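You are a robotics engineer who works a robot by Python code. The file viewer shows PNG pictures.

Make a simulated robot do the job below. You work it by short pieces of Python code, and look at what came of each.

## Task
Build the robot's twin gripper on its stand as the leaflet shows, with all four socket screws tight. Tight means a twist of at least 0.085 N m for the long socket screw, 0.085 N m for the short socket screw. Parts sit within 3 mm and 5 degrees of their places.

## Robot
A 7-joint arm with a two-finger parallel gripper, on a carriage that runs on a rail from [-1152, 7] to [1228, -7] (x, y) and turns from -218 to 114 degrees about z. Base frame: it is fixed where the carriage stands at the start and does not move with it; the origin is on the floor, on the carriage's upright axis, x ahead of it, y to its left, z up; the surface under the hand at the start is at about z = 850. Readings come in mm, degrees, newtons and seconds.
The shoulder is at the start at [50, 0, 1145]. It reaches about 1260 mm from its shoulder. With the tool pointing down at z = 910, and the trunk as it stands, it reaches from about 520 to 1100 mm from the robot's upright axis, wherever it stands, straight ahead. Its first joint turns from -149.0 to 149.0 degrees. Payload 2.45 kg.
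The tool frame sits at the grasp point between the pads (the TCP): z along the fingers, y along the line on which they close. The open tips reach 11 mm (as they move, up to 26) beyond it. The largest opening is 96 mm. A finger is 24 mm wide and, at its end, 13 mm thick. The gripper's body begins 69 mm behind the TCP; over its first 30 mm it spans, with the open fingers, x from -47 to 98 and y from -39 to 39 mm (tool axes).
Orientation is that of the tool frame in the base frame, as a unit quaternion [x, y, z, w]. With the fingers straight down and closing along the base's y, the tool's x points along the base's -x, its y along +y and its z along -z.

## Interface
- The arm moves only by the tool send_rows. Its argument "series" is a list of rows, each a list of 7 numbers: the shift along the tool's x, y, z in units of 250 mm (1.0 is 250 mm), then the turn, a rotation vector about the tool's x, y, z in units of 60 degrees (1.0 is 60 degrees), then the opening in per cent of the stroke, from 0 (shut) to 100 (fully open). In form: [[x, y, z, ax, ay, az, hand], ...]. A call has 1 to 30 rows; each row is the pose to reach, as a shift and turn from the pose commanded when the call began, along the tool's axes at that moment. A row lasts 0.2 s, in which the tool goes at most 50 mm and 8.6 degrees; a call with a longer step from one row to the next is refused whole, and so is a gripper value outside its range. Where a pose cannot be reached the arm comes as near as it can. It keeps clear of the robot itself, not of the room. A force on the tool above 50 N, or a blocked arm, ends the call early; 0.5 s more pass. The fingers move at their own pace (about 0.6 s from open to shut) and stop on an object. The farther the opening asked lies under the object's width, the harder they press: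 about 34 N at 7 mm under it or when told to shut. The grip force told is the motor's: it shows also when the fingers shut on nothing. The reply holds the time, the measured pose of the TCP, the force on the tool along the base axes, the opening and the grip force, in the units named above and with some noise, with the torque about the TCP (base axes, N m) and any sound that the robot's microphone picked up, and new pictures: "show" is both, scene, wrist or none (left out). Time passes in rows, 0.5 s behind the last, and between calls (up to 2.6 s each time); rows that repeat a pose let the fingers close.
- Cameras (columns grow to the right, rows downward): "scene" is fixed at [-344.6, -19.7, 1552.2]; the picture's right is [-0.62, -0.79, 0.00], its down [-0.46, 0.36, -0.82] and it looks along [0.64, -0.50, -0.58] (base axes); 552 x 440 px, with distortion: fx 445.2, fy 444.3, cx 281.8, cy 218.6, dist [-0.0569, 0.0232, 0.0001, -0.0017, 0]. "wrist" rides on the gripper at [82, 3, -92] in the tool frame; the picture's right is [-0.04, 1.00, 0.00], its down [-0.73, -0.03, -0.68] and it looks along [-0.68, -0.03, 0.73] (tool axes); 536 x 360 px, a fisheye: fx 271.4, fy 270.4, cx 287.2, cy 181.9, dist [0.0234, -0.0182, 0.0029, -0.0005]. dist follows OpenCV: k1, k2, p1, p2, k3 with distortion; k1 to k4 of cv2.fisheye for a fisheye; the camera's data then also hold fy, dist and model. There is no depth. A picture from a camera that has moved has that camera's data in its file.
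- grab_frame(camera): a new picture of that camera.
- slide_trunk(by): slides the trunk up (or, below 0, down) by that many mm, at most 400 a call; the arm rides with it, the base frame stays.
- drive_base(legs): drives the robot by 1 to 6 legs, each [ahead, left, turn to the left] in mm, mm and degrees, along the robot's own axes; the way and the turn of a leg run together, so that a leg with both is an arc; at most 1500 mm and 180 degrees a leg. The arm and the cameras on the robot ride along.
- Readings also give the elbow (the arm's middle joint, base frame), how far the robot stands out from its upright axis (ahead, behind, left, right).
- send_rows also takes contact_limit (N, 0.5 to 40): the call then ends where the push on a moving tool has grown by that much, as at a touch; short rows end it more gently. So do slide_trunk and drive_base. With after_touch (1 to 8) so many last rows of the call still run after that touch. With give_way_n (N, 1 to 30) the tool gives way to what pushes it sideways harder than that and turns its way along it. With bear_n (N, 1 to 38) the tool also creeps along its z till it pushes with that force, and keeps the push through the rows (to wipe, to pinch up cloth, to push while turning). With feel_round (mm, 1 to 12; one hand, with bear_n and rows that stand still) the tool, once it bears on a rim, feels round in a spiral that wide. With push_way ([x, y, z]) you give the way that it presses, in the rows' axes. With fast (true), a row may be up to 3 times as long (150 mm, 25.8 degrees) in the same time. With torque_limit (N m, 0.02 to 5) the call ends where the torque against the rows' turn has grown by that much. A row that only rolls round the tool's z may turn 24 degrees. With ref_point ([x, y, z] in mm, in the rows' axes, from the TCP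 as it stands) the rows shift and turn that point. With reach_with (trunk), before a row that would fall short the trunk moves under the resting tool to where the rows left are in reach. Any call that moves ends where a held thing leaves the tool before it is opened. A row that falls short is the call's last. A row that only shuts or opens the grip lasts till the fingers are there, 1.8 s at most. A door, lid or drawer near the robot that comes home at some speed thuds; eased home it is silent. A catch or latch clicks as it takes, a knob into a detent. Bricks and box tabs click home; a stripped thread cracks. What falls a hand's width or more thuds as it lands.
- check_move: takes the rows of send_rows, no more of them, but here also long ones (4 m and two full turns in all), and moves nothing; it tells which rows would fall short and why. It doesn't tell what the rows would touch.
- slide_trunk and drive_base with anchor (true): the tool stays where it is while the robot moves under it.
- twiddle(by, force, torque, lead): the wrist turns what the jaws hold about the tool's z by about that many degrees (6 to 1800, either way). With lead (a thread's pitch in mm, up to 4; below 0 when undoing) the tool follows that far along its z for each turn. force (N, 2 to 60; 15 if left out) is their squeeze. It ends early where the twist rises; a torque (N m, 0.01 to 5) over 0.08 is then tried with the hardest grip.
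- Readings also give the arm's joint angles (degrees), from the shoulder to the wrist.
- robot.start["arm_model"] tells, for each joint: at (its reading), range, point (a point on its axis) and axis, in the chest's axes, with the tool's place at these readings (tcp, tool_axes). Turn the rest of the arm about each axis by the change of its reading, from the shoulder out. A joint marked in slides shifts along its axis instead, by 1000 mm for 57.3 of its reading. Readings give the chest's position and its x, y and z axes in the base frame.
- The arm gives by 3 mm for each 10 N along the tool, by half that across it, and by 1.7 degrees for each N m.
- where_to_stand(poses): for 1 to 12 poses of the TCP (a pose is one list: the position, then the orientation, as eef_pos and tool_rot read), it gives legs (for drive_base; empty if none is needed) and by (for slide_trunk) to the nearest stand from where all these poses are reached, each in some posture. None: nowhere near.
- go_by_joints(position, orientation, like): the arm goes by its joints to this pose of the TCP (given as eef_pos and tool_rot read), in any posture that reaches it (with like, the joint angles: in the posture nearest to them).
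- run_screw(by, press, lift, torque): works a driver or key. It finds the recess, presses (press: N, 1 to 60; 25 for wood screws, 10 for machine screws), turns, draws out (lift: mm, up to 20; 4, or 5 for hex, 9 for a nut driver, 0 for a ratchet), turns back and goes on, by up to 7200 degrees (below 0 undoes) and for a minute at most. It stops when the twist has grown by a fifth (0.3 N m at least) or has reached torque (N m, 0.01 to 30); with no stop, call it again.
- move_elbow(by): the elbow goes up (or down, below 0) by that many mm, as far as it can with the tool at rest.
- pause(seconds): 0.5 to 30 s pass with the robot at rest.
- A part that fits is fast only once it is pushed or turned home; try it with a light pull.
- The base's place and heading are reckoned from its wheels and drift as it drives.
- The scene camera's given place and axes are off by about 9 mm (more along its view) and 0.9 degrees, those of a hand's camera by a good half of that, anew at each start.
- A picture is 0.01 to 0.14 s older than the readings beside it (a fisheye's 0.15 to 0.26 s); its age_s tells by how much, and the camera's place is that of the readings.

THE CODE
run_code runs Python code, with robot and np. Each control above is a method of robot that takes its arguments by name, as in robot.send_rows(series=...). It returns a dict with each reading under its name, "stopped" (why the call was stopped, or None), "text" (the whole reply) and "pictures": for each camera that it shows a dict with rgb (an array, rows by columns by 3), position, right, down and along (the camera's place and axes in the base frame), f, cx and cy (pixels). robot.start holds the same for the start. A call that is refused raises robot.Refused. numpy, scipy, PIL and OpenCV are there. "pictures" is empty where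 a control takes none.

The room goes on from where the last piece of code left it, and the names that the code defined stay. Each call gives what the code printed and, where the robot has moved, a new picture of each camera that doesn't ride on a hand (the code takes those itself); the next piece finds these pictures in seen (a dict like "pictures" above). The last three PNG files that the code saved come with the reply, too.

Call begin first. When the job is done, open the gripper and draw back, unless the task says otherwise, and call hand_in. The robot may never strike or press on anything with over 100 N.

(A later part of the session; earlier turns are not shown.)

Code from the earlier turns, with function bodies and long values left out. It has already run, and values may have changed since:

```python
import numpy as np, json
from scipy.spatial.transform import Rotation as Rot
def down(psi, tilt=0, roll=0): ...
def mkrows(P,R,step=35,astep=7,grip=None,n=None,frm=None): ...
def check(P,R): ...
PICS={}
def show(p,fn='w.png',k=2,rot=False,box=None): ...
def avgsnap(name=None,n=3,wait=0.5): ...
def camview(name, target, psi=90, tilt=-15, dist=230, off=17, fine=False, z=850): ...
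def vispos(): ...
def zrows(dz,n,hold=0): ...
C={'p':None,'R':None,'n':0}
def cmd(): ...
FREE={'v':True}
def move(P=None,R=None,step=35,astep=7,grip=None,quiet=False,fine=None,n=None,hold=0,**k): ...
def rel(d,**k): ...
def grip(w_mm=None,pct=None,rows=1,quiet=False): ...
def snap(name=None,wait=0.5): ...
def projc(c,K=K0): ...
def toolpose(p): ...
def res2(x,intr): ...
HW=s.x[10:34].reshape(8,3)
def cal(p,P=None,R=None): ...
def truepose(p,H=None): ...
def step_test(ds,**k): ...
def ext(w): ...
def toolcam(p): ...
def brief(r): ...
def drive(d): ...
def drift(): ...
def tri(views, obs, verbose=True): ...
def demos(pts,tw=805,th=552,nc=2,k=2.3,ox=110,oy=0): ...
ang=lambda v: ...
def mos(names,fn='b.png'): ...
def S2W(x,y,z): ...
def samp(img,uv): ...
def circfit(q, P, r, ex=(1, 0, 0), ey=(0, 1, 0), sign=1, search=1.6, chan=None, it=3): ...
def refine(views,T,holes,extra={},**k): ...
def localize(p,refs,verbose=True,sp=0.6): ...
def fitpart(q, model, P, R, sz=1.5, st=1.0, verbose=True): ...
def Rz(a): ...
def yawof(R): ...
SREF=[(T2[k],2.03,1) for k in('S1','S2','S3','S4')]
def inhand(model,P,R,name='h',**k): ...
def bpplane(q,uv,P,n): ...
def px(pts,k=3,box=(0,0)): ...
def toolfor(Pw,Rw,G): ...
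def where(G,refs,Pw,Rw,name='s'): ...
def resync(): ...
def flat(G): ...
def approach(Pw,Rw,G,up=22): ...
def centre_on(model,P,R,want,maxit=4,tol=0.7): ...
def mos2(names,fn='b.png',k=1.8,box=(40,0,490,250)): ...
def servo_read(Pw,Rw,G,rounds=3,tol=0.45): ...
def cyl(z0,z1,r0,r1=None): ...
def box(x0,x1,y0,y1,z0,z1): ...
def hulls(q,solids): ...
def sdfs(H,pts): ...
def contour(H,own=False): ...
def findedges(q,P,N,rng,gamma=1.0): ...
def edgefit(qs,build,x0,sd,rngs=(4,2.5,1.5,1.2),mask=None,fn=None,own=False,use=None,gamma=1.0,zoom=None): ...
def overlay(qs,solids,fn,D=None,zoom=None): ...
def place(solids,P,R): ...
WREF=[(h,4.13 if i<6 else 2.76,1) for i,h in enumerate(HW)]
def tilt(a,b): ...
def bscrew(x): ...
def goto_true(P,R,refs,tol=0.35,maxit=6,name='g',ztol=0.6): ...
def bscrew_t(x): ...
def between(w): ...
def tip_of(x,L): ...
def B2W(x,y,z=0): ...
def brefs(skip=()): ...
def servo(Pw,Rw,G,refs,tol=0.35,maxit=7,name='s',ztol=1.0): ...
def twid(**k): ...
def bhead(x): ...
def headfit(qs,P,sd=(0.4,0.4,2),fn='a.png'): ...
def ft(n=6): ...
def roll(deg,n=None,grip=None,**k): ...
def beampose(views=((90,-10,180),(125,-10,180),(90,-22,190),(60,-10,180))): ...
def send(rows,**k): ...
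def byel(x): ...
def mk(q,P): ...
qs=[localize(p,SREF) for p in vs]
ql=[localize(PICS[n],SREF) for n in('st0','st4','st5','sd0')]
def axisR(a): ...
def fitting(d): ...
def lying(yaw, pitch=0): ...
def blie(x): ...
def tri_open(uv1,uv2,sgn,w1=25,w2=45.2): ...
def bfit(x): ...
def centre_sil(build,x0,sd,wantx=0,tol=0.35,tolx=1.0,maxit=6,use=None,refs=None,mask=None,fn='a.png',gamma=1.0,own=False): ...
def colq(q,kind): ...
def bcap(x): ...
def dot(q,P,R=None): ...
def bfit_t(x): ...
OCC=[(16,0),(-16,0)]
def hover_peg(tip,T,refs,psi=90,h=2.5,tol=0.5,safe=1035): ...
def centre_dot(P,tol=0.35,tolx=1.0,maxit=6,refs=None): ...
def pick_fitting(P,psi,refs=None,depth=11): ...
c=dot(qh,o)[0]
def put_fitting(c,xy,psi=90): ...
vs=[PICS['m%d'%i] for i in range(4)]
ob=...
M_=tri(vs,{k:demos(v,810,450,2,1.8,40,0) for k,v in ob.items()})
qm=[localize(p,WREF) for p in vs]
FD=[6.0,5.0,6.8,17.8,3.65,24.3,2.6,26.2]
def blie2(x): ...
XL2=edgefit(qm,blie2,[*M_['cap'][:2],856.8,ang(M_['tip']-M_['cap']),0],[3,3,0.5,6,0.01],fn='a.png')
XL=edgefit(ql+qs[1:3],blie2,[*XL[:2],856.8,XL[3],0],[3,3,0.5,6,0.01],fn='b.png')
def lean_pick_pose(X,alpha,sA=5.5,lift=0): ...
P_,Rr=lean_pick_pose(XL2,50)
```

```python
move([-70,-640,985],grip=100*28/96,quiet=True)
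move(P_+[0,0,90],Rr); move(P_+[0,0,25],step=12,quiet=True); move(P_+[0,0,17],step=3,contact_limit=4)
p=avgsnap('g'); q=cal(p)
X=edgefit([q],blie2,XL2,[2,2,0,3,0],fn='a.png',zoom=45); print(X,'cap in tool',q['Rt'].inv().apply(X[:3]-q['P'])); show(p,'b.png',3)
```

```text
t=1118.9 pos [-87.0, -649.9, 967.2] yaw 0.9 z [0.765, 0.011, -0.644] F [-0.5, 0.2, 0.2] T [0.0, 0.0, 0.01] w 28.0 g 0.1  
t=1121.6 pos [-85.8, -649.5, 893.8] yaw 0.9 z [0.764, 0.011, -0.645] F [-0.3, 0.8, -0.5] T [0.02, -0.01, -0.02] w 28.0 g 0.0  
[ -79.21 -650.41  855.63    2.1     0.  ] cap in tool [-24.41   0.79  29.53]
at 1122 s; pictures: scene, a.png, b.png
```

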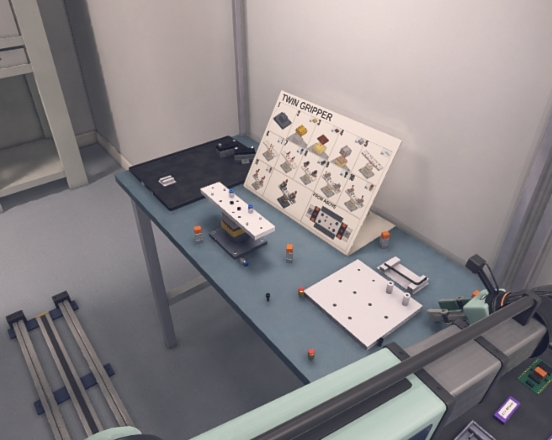

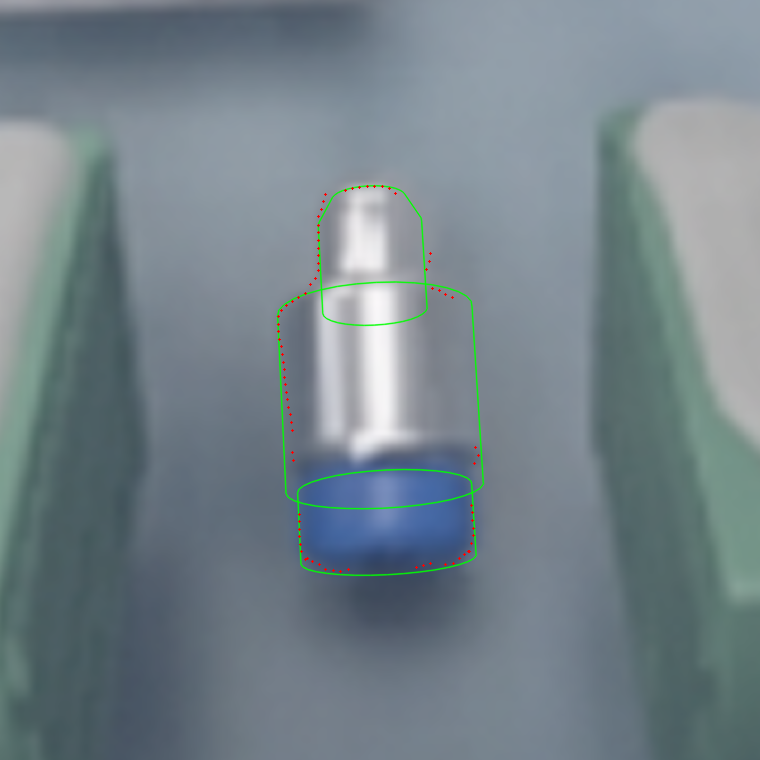

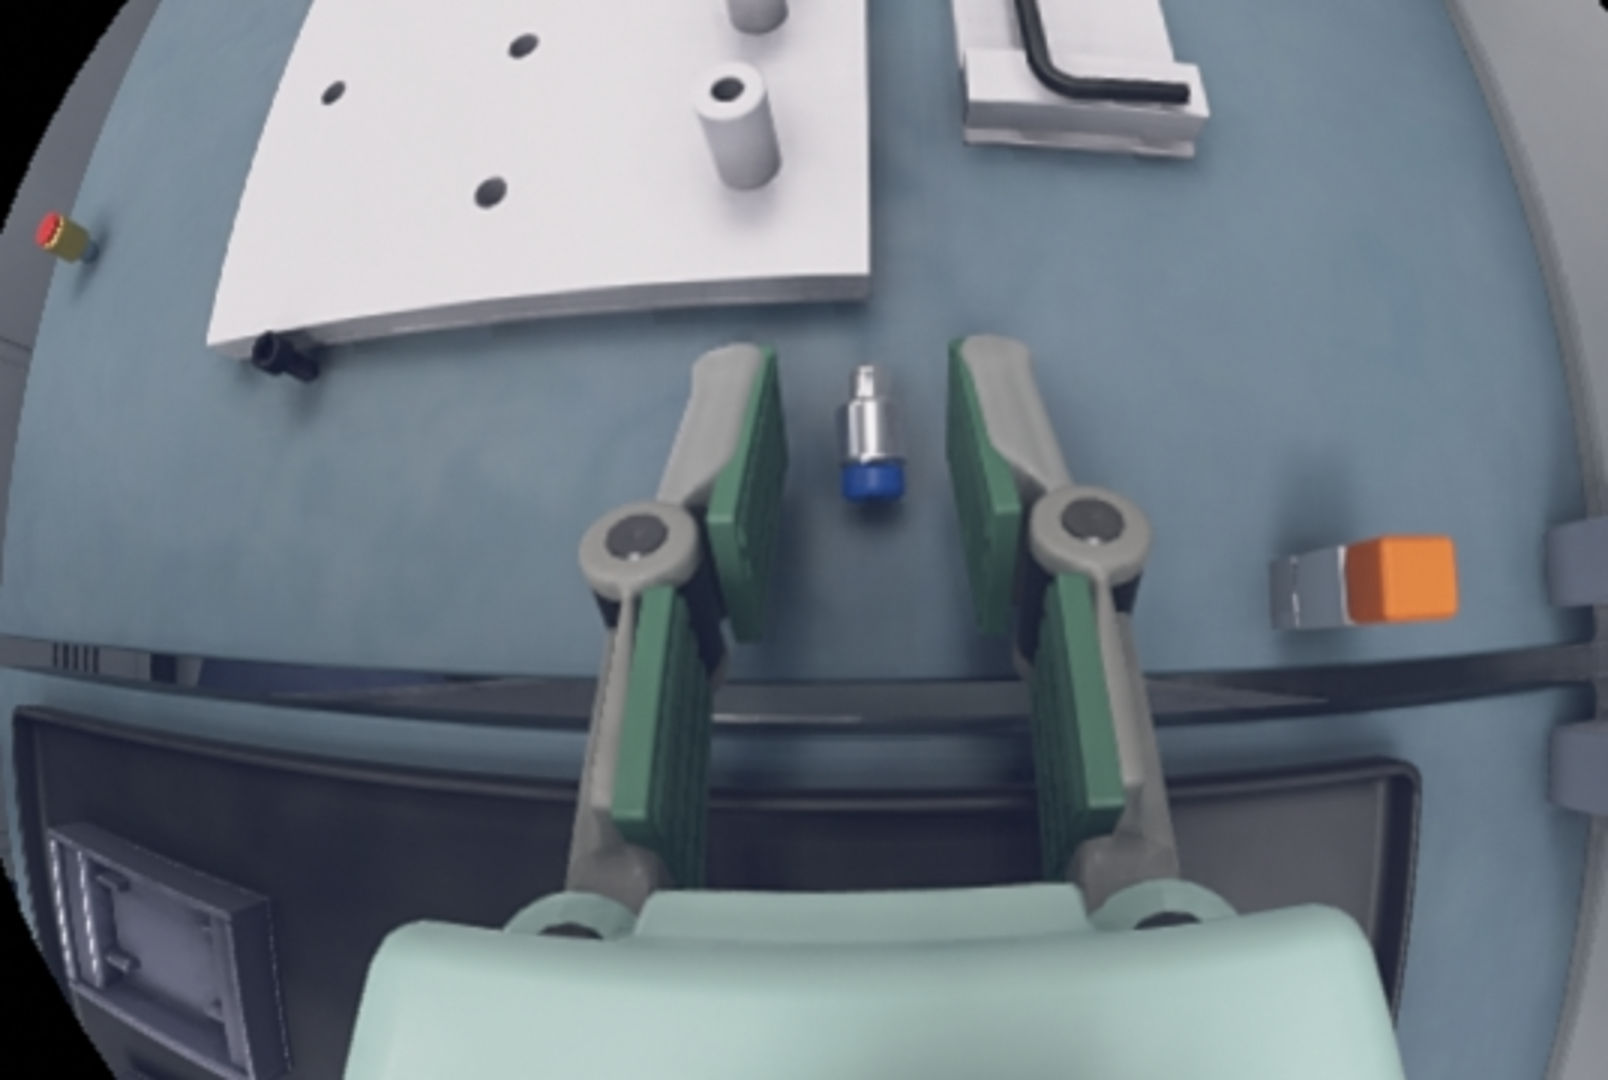

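```python
FREE['v']=False
rel([0.5,-0.6,0],quiet=True)
r=rel([0,0,-21],step=1.5,contact_limit=3)
p=avgsnap('g'); q=localize(p,WREF); print(q['P'])
X=edgefit([q],blie2,X,[2,2,0,3,0],fn='a.png',zoom=45); o=q['Rt'].inv().apply(X[:3]-q['P']); print(X,'cap in tool',o)
```

```text
t=1126.0 pos [-84.4, -649.8, 876.0] yaw 1.0 z [0.764, 0.014, -0.645] F [0.7, -1.1, 1.1] T [0.03, 0.02, 0.01] w 28.0 g 0.0 STOP:stopped in row 14: touch 
 loc n=2 corr [-0.17  0.33  0.22] px 0.03
[ -85.28 -649.35  875.76]
[ -78.74 -649.46  855.63   -0.12    0.  ] cap in tool [-11.16   0.24  17.98]
at 1127 s; pictures: scene, a.png
```

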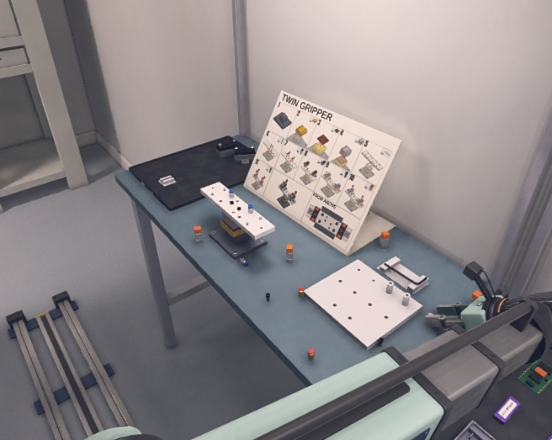

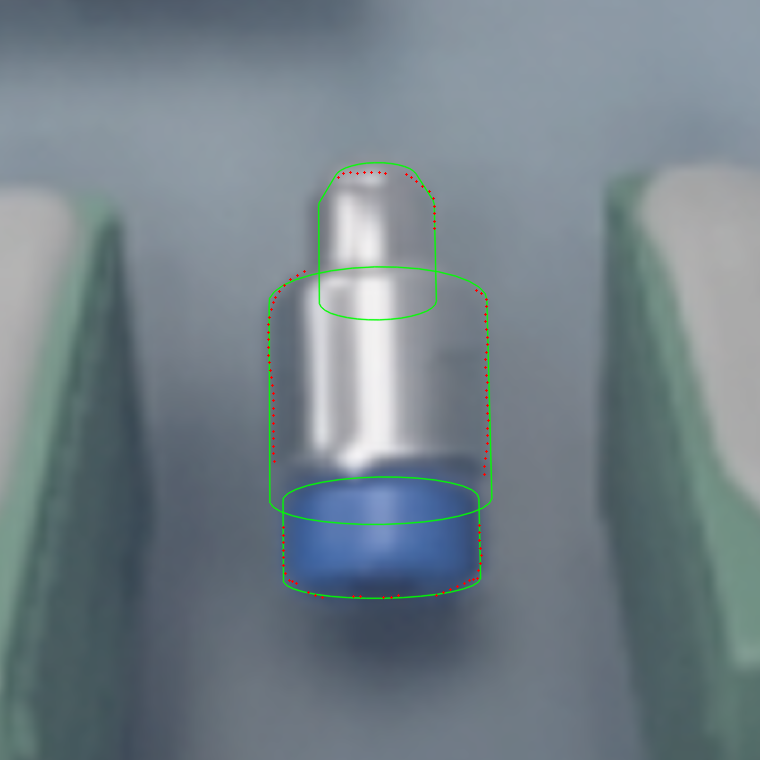

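```python
X[2]=856.0; Hc=q['Rt'].inv().apply(X[:3]-q['P']); Hc[1]=0; Ha=q['Rt'].inv().apply([1,0,0]); Ha[1]=0; Ha/=np.linalg.norm(Ha); print(Hc,Ha)
rel([0,0,0.5],quiet=True); grip(18,quiet=True); grip(pct=0,rows=2)
p0=avgsnap('h0'); FREE['v']=True
rel([0,0,10],step=3,quiet=True); rel([0,0,70],step=15,quiet=True)
move([50,-560,960],quiet=True)
p=avgsnap('h')
def bfit_l(x): # cap centre, axis elevation in the tool's xz plane, skew
    a=np.radians(x[3]); return place(fitting(FD),x[:3],axisR([-np.cos(a),-np.radians(x[4]),-np.sin(a)]))
FD=[6.0,5.8,6.65,18.2,3.75,24.3,2.6,26.0]
x0=[*Hc,np.degrees(np.arctan2(Ha[2],Ha[0])),0]; overlay([toolcam(PICS['g']),toolcam(p0),toolcam(p)],bfit_l(x0),'a.png',zoom=45)
```

```text
[-10.87   0.    17.74] [0.65 0.   0.76]
t=1128.4 pos [-86.2, -649.6, 876.6] yaw 1.0 z [0.764, 0.014, -0.645] F [-0.3, -0.08, -0.09] T [-0.02, -0.01, 0.01] w 13.1 g 33.5
at 1134 s; pictures: scene, a.png
```

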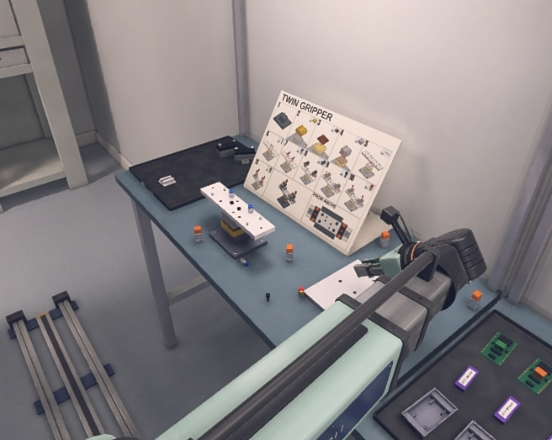

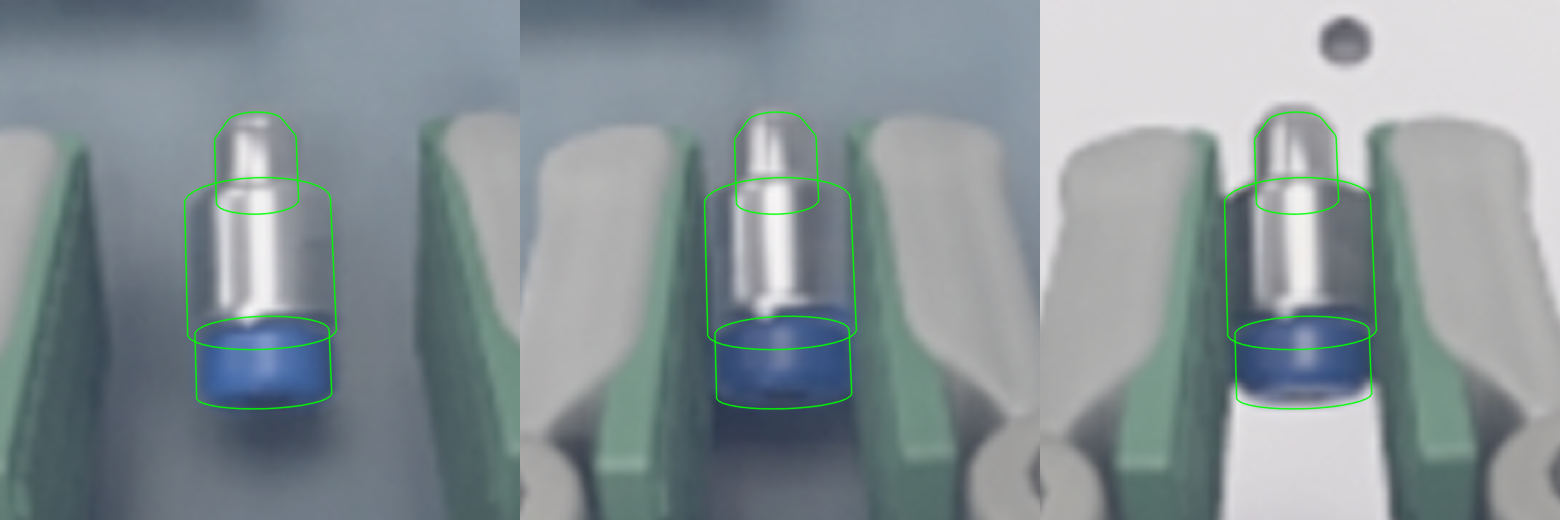

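```python
Hc2=Hc+0.8*Ha+0.5*np.array([-0.764,0,0.645]); tipL=Hc2+26.2*Ha; beta=np.degrees(np.arctan2(Ha[0],Ha[2])); Rp=down(0,beta); print(beta,Rp.apply(Ha),tipL)
G=(tipL,Rp.inv()); T_=HW[3].copy(); R_=[w for i,w in enumerate(WREF) if i!=3]
move([55,-565,965],Rp)
approach(T_+[0,0,3],Rot.identity(),G)
q,e=servo(T_+[0,0,3],Rot.identity(),G,R_,tol=0.5); show(PICS['s'],'a.png',3); print(q['P'])
```

```text
40.199934195763184 [-0.  0. -1.] [ 6.17  0.   38.68]
t=1136.6 pos [54.1, -562.9, 963.0] yaw 0.1 z [-0.64, -0.001, -0.769] F [0.7, 0.8, -0.6] T [0.02, 0.02, 0.03] w 13.1 g 33.9  
t=1141.3 pos [59.0, -565.6, 899.0] yaw -0.2 z [-0.643, 0.005, -0.766] F [-0.2, 0.0, -0.7] T [0.0, 0.0, 0.03] w 13.1 g 34.2  
 err [-1.83  0.47  0.24] [-0.13  0.23  0.36] n 4
 err [0.53 0.31 0.16] [ 0.31 -0.13 -0.19] n 4
 err [-0.01 -0.42  0.18] [-0.23 -0.19 -0.18] n 4
[  57.95 -565.05  899.52]
at 1144 s; pictures: scene, a.png
```

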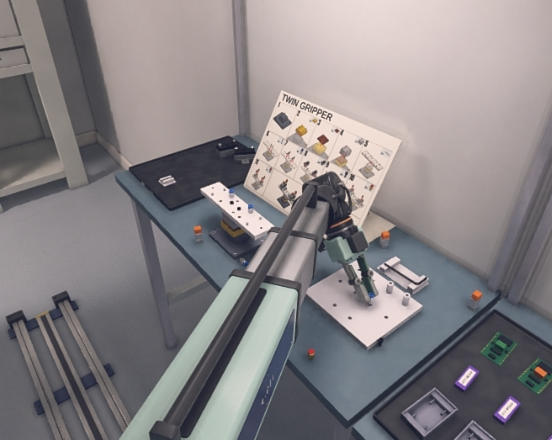

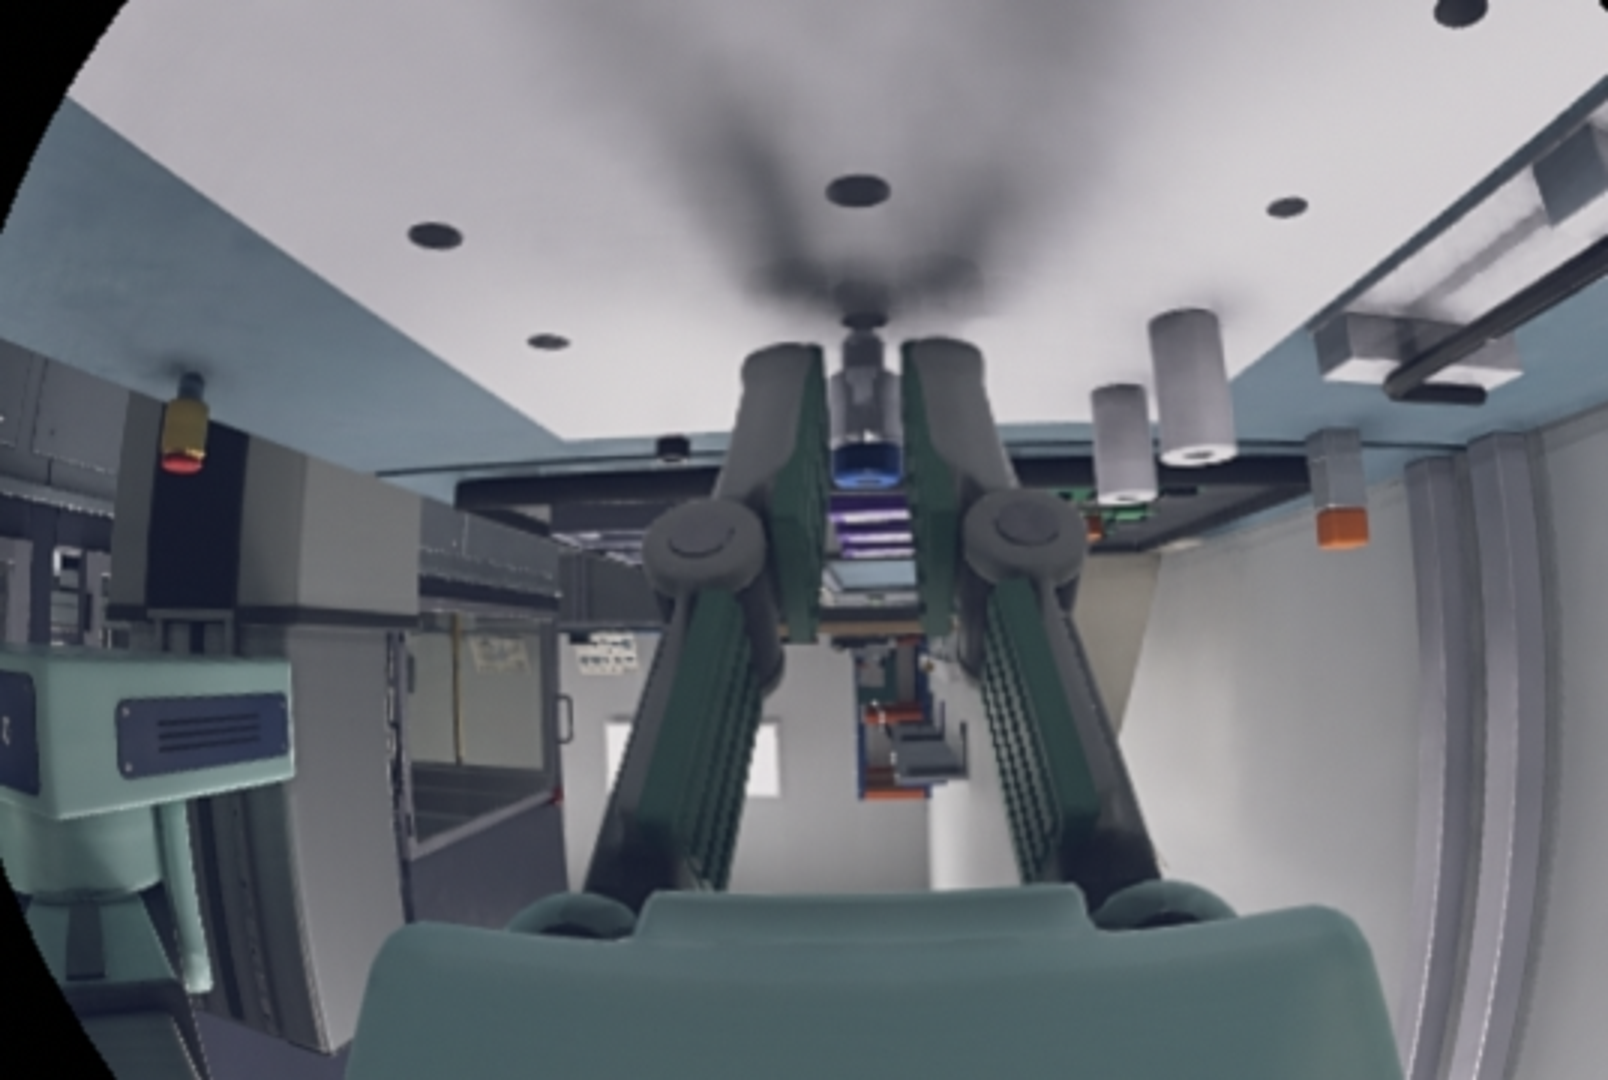

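```python
FREE['v']=False
r=rel([0,0,-11],step=1,contact_limit=3)
where(G,R_,T_,Rot.identity()); show(PICS['s'],'a.png',8,box=(220,70,360,180))
```

```text
t=1147.0 pos [57.5, -565.7, 891.9] yaw 0.3 z [-0.649, 0.0, -0.76] F [-0.1, 0.9, 0.6] T [-0.06, 0.01, -0.04] w 13.1 g 33.7 STOP:stopped in row 12: touch 
 loc n=5 corr [-0.24  0.88 -0.31] px 0.26
 part-target [-0.17  0.34 -5.26] rot [0.2  0.18 0.18] F [0.24, -0.3, 0.63] T [-0.02, 0.0, -0.01]
at 1148 s; pictures: scene, a.png
```

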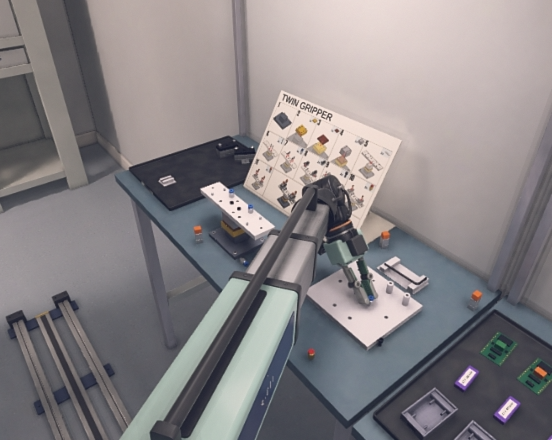

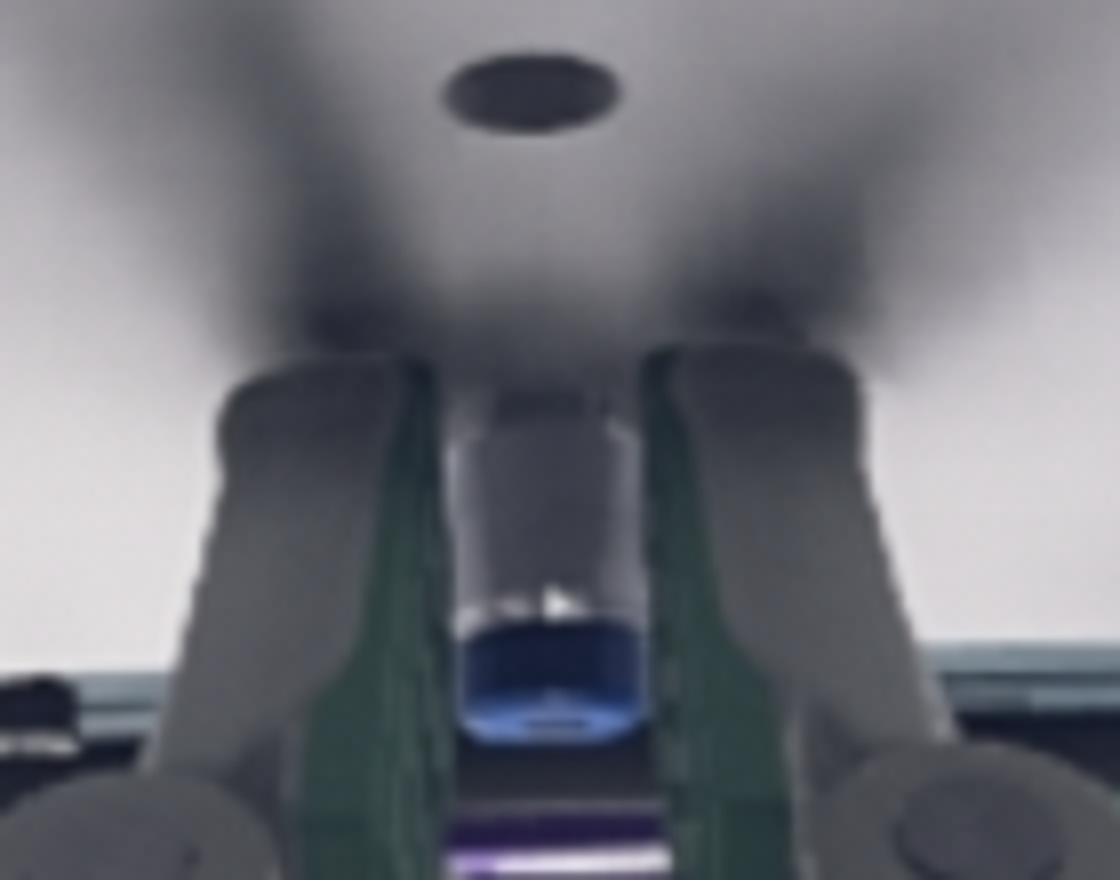

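```python
grip(24); FREE['v']=True
move(C['p']+[12,0,18],step=5,quiet=True); p=avgsnap('s'); show(p,'a.png',3)
move(C['p']+[10,0,60],quiet=True)
move([150,-470,985],down(0),grip=100*26/96,quiet=True)
P_,Rr=lean_pick_pose(XL,54,6.5,-0.4); print(P_)
check(P_+[-110,0,80],Rr)
r=robot.check_move(series=[[float(v) for v in row] for row in mkrows(P_+[-110,0,80],Rr,step=80,astep=20)+mkrows(P_,Rr,n=1)]); print(r['text'])
```

```text
t=1148.5 pos [57.5, -565.7, 892.0] yaw 0.3 z [-0.649, 0.0, -0.76] F [-0.34, -0.06, 0.32] T [-0.04, -0.01, 0.03] w 23.6 g 0.0  
[ 301.37 -437.68  874.8 ]
every row is in reach
every row is in reach
at 1153 s; pictures: scene, a.png
```

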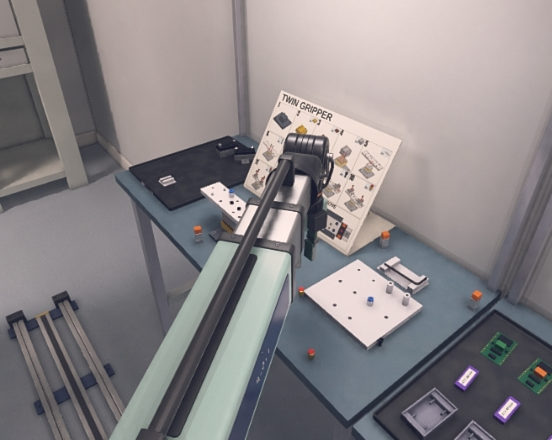

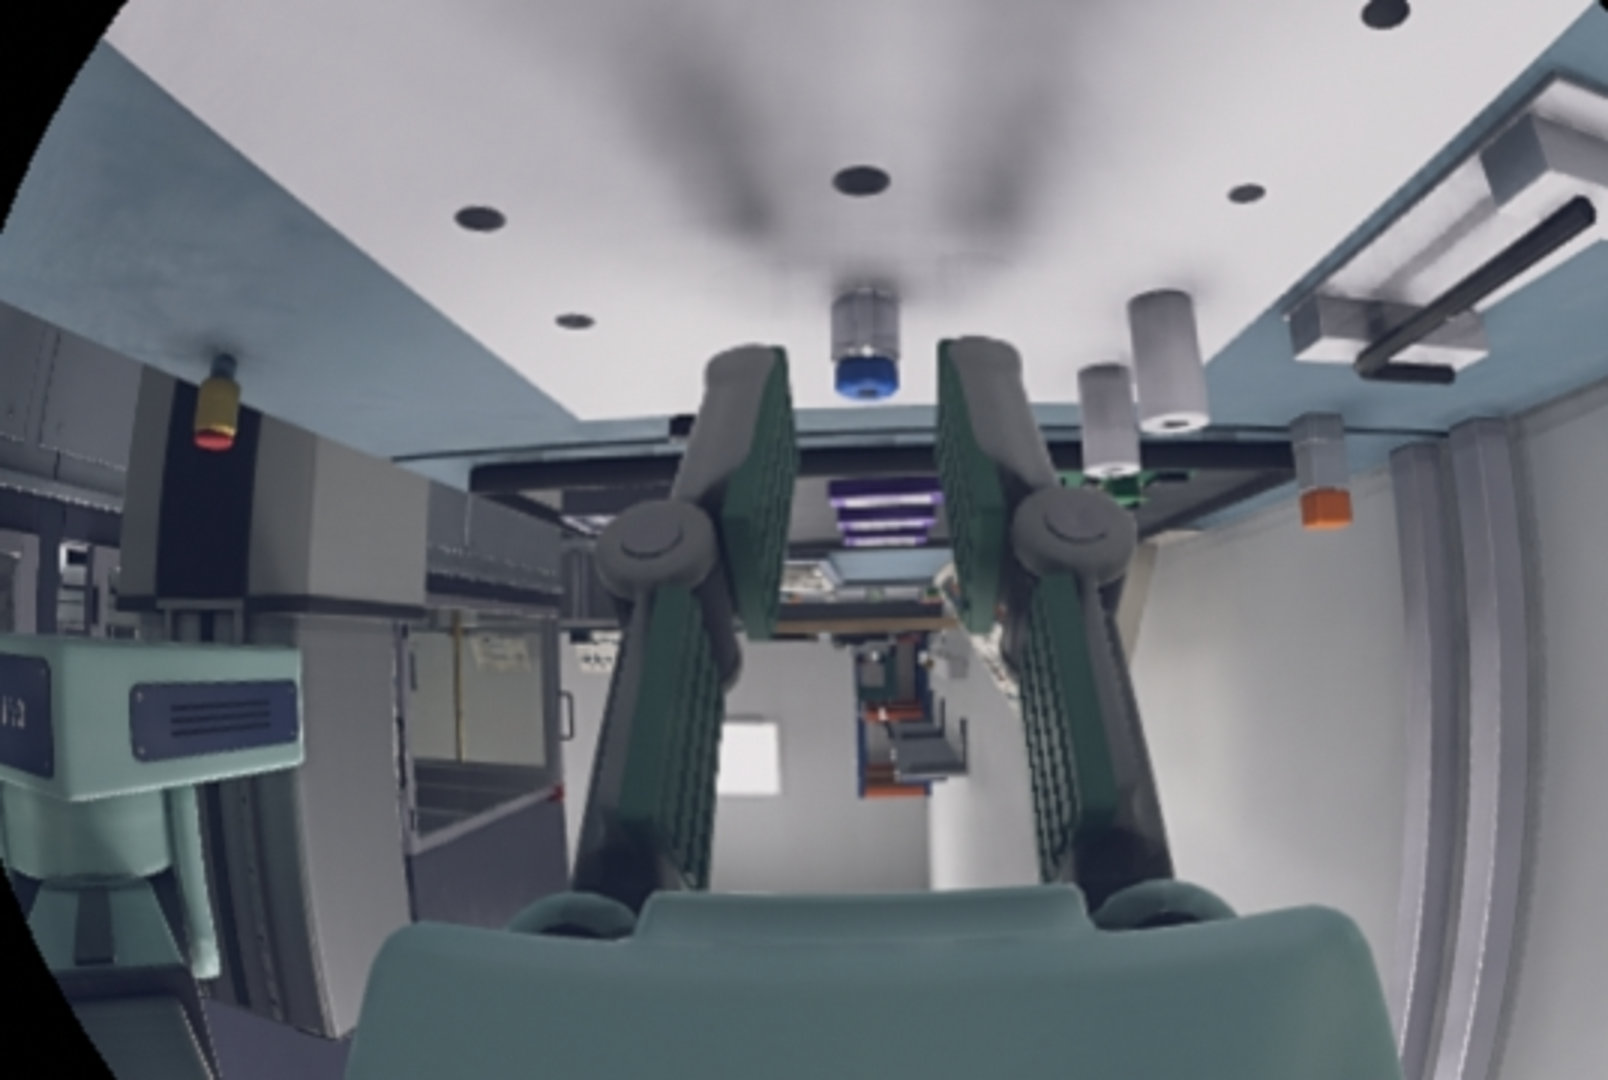

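```python
move(P_+[-110,0,80],Rr); move(P_+[-55,0,38],step=10,quiet=True)
r=move(P_+[0,0,17],step=4,contact_limit=3)
p=avgsnap('g'); q=localize(p,SREF)
X=edgefit([q],blie2,XL,[2,2,0,3,0],fn='a.png',zoom=45); print(X,'cap in tool',q['Rt'].inv().apply(X[:3]-q['P']),q['P']); show(p,'b.png',3)
```

```text
t=1155.3 pos [192.1, -438.2, 955.1] yaw -2.3 z [0.809, -0.037, -0.587] F [-0.5, -0.5, 0.6] T [0.02, -0.02, -0.01] w 25.6 g 0.0  
t=1160.8 pos [302.1, -437.6, 891.7] yaw -2.2 z [0.808, -0.039, -0.588] F [-0.1, -0.3, -1.1] T [0.01, -0.01, 0.0] w 25.6 g 0.0  
 loc n=1 corr [0.5  0.21 0.27] px 0.02
[ 309.43 -438.32  855.89   -2.37    0.  ] cap in tool [-24.93  -0.08  26.73] [ 302.44 -437.96  891.76]
at 1161 s; pictures: scene, a.png, b.png
```

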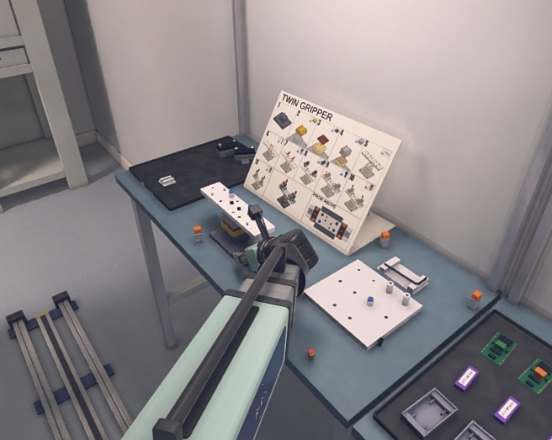

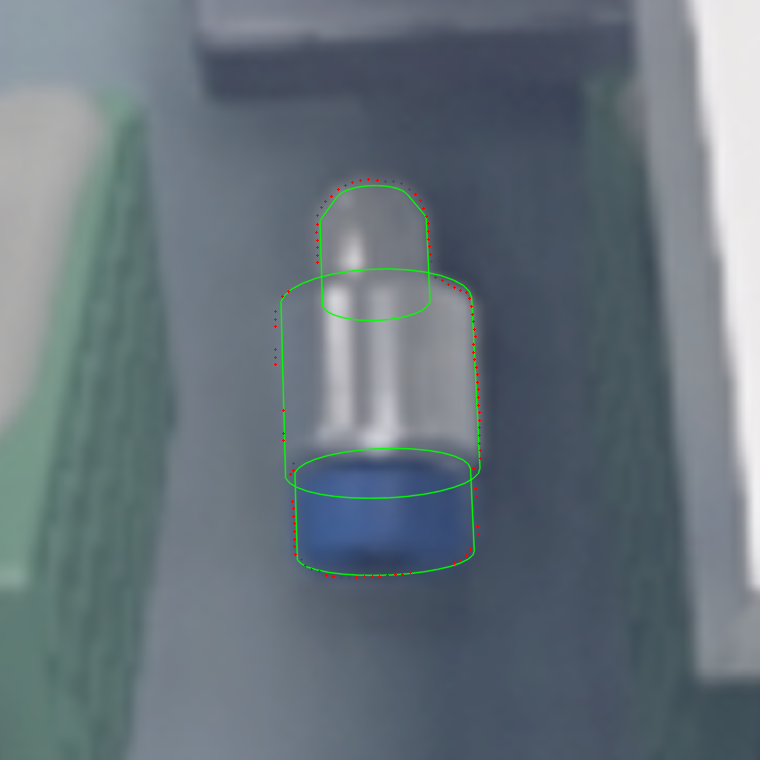

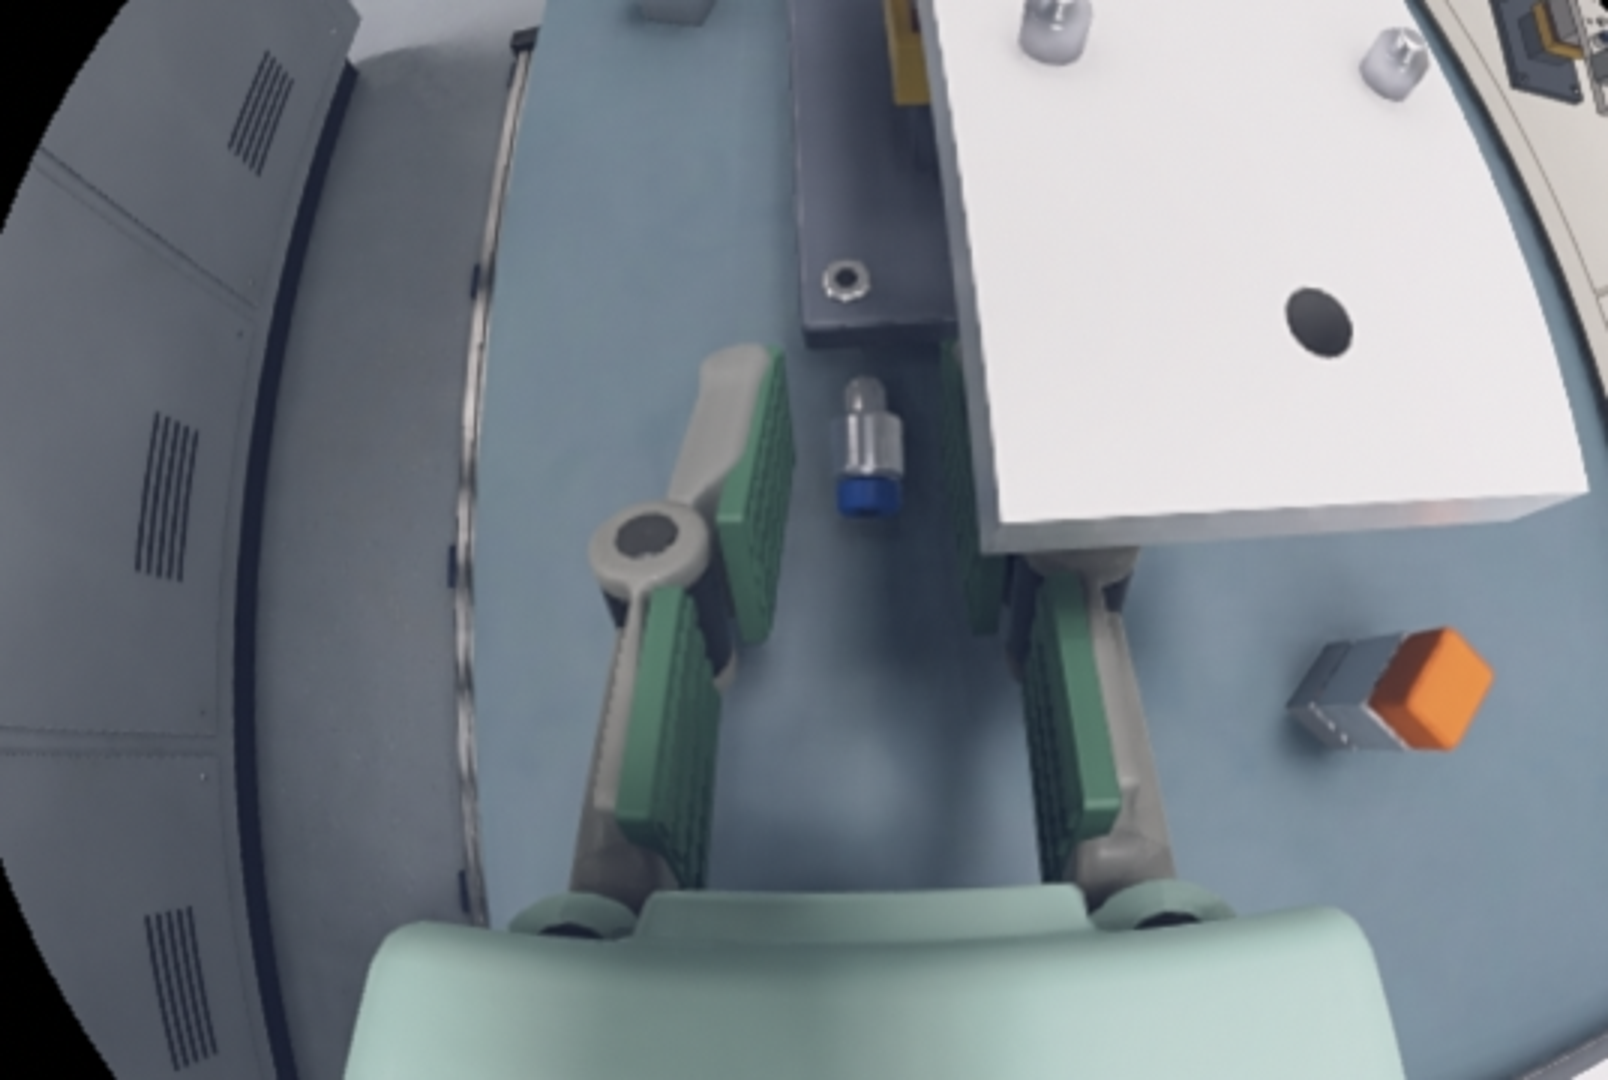

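```python
FREE['v']=False
r=rel([-0.3,0,-19],step=1.2,contact_limit=2.5)
p=avgsnap('g'); q=localize(p,SREF); print(q['P'])
X=edgefit([q],blie2,X,[2,2,0,3,0],fn='a.png',zoom=45); o=q['Rt'].inv().apply(X[:3]-q['P']); print(X,'cap in tool',o)
```

```text
t=1165.1 pos [302.6, -437.7, 875.1] yaw -2.5 z [0.809, -0.038, -0.587] F [0.1, -0.1, 0.7] T [-0.03, 0.0, 0.01] w 25.6 g 0.1 STOP:stopped in row 16: touch 
 loc n=1 corr [-0.38 -0.19 -0.24] px 0.01
[ 302.51 -437.68  874.92]
[ 309.82 -438.23  855.89   -2.41    0.  ] cap in tool [-11.13   0.17  17.09]
at 1166 s; pictures: scene, a.png
```

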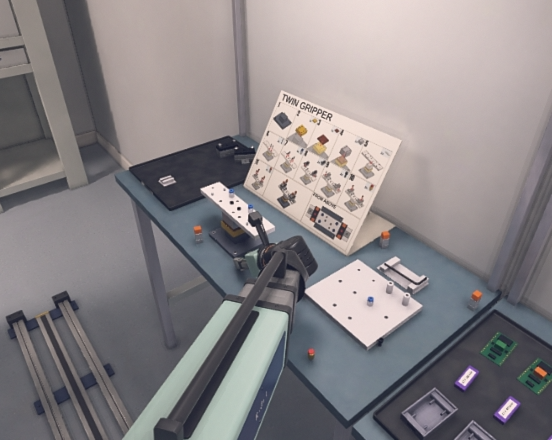

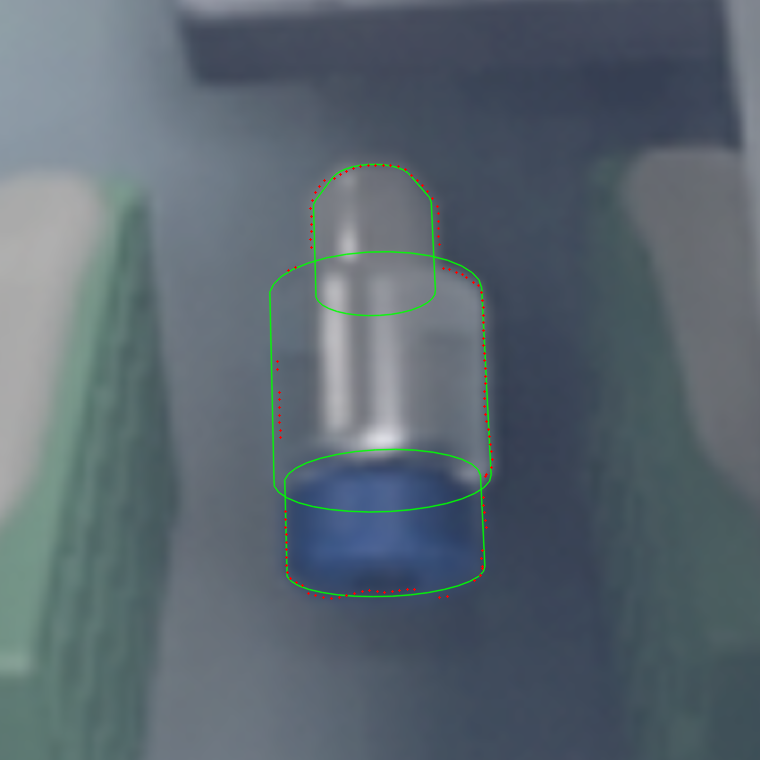

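```python
X[2]=856.1; Hc=q['Rt'].inv().apply(X[:3]-q['P']); Hc[1]=0; Ha=q['Rt'].inv().apply([1,0,0]); Ha[1]=0; Ha/=np.linalg.norm(Ha); print(Hc,Ha)
grip(18,quiet=True); grip(pct=0,rows=2)
FREE['v']=True
rel([-2,0,14],step=3,quiet=True); move(P_+[-55,0,38],step=6,quiet=True); move(P_+[-110,0,80],step=15,quiet=True)
move([90,-520,960],quiet=True)
p=avgsnap('h'); x0=[*Hc,np.degrees(np.arctan2(Ha[2],Ha[0])),0]; overlay([toolcam(PICS['g']),toolcam(p)],bfit_l(x0),'a.png',zoom=45)
```

```text
[-10.95   0.    16.97] [0.59 0.   0.81]
t=1167.0 pos [302.5, -437.6, 875.1] yaw -2.5 z [0.809, -0.038, -0.587] F [0.12, -0.06, 0.21] T [0.01, 0.02, 0.0] w 13.5 g 33.7
at 1174 s; pictures: scene, a.png
```

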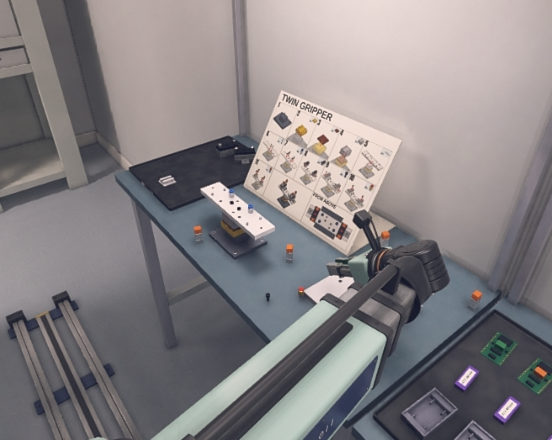

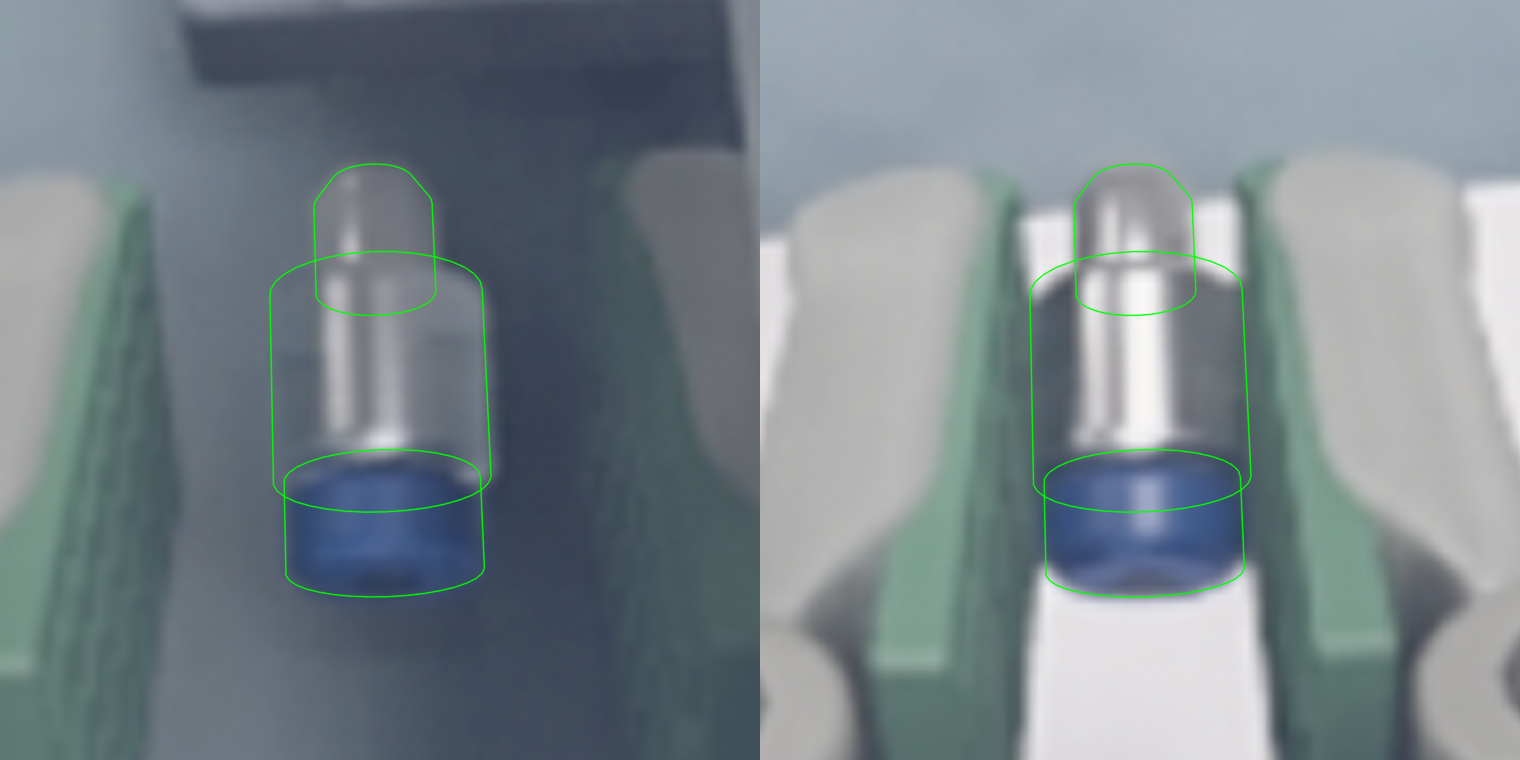

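```python
tipL=Hc+26.2*Ha; beta=np.degrees(np.arctan2(Ha[0],Ha[2])); Rp=down(0,beta); print(beta,Rp.apply(Ha),tipL)
G=(tipL,Rp.inv()); T_=HW[0].copy(); R_=[w for i,w in enumerate(WREF) if i not in(0,3)]
move([57,-506,965],Rp)
approach(T_+[0,0,3],Rot.identity(),G)
q,e=servo(T_+[0,0,3],Rot.identity(),G,R_,tol=0.5)
assert np.linalg.norm(e[:2])<0.8
FREE['v']=False
r=rel([0,0,-11],step=1,contact_limit=3)
d=where(G,R_,T_,Rot.identity()); show(PICS['s'],'a.png',8,box=(220,70,360,180))
```

```text
35.886723561485994 [ 0.  0. -1.] [ 4.4   0.   38.19]
t=1177.3 pos [58.0, -507.2, 962.8] yaw -0.3 z [-0.584, -0.001, -0.812] F [0.3, -0.4, -0.3] T [0.01, 0.02, 0.02] w 13.5 g 34.3  
t=1181.7 pos [57.7, -505.4, 900.4] yaw -0.2 z [-0.584, -0.001, -0.812] F [-0.6, 0.5, 0.0] T [0.02, 0.03, 0.0] w 13.5 g 33.7  
 err [-1.45  0.21  0.47] [0.14 0.11 0.09] n 4
 err [-0.04  0.38  0.52] [0.14 0.18 0.1 ] n 4
t=1186.0 pos [56.7, -506.0, 892.0] yaw -0.2 z [-0.584, -0.001, -0.812] F [-0.6, -1.0, 0.8] T [0.01, 0.04, -0.03] w 13.5 g 33.9 STOP:stopped in row 12: touch 
 loc n=4 corr [-0.33  0.34  0.04] px 0.12
 part-target [-0.51 -0.19 -4.92] rot [-0.11 -0.2  -0.13] F [-0.17, 0.16, 0.58] T [0.02, 0.05, -0.02]
at 1186 s; pictures: scene, a.png
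```

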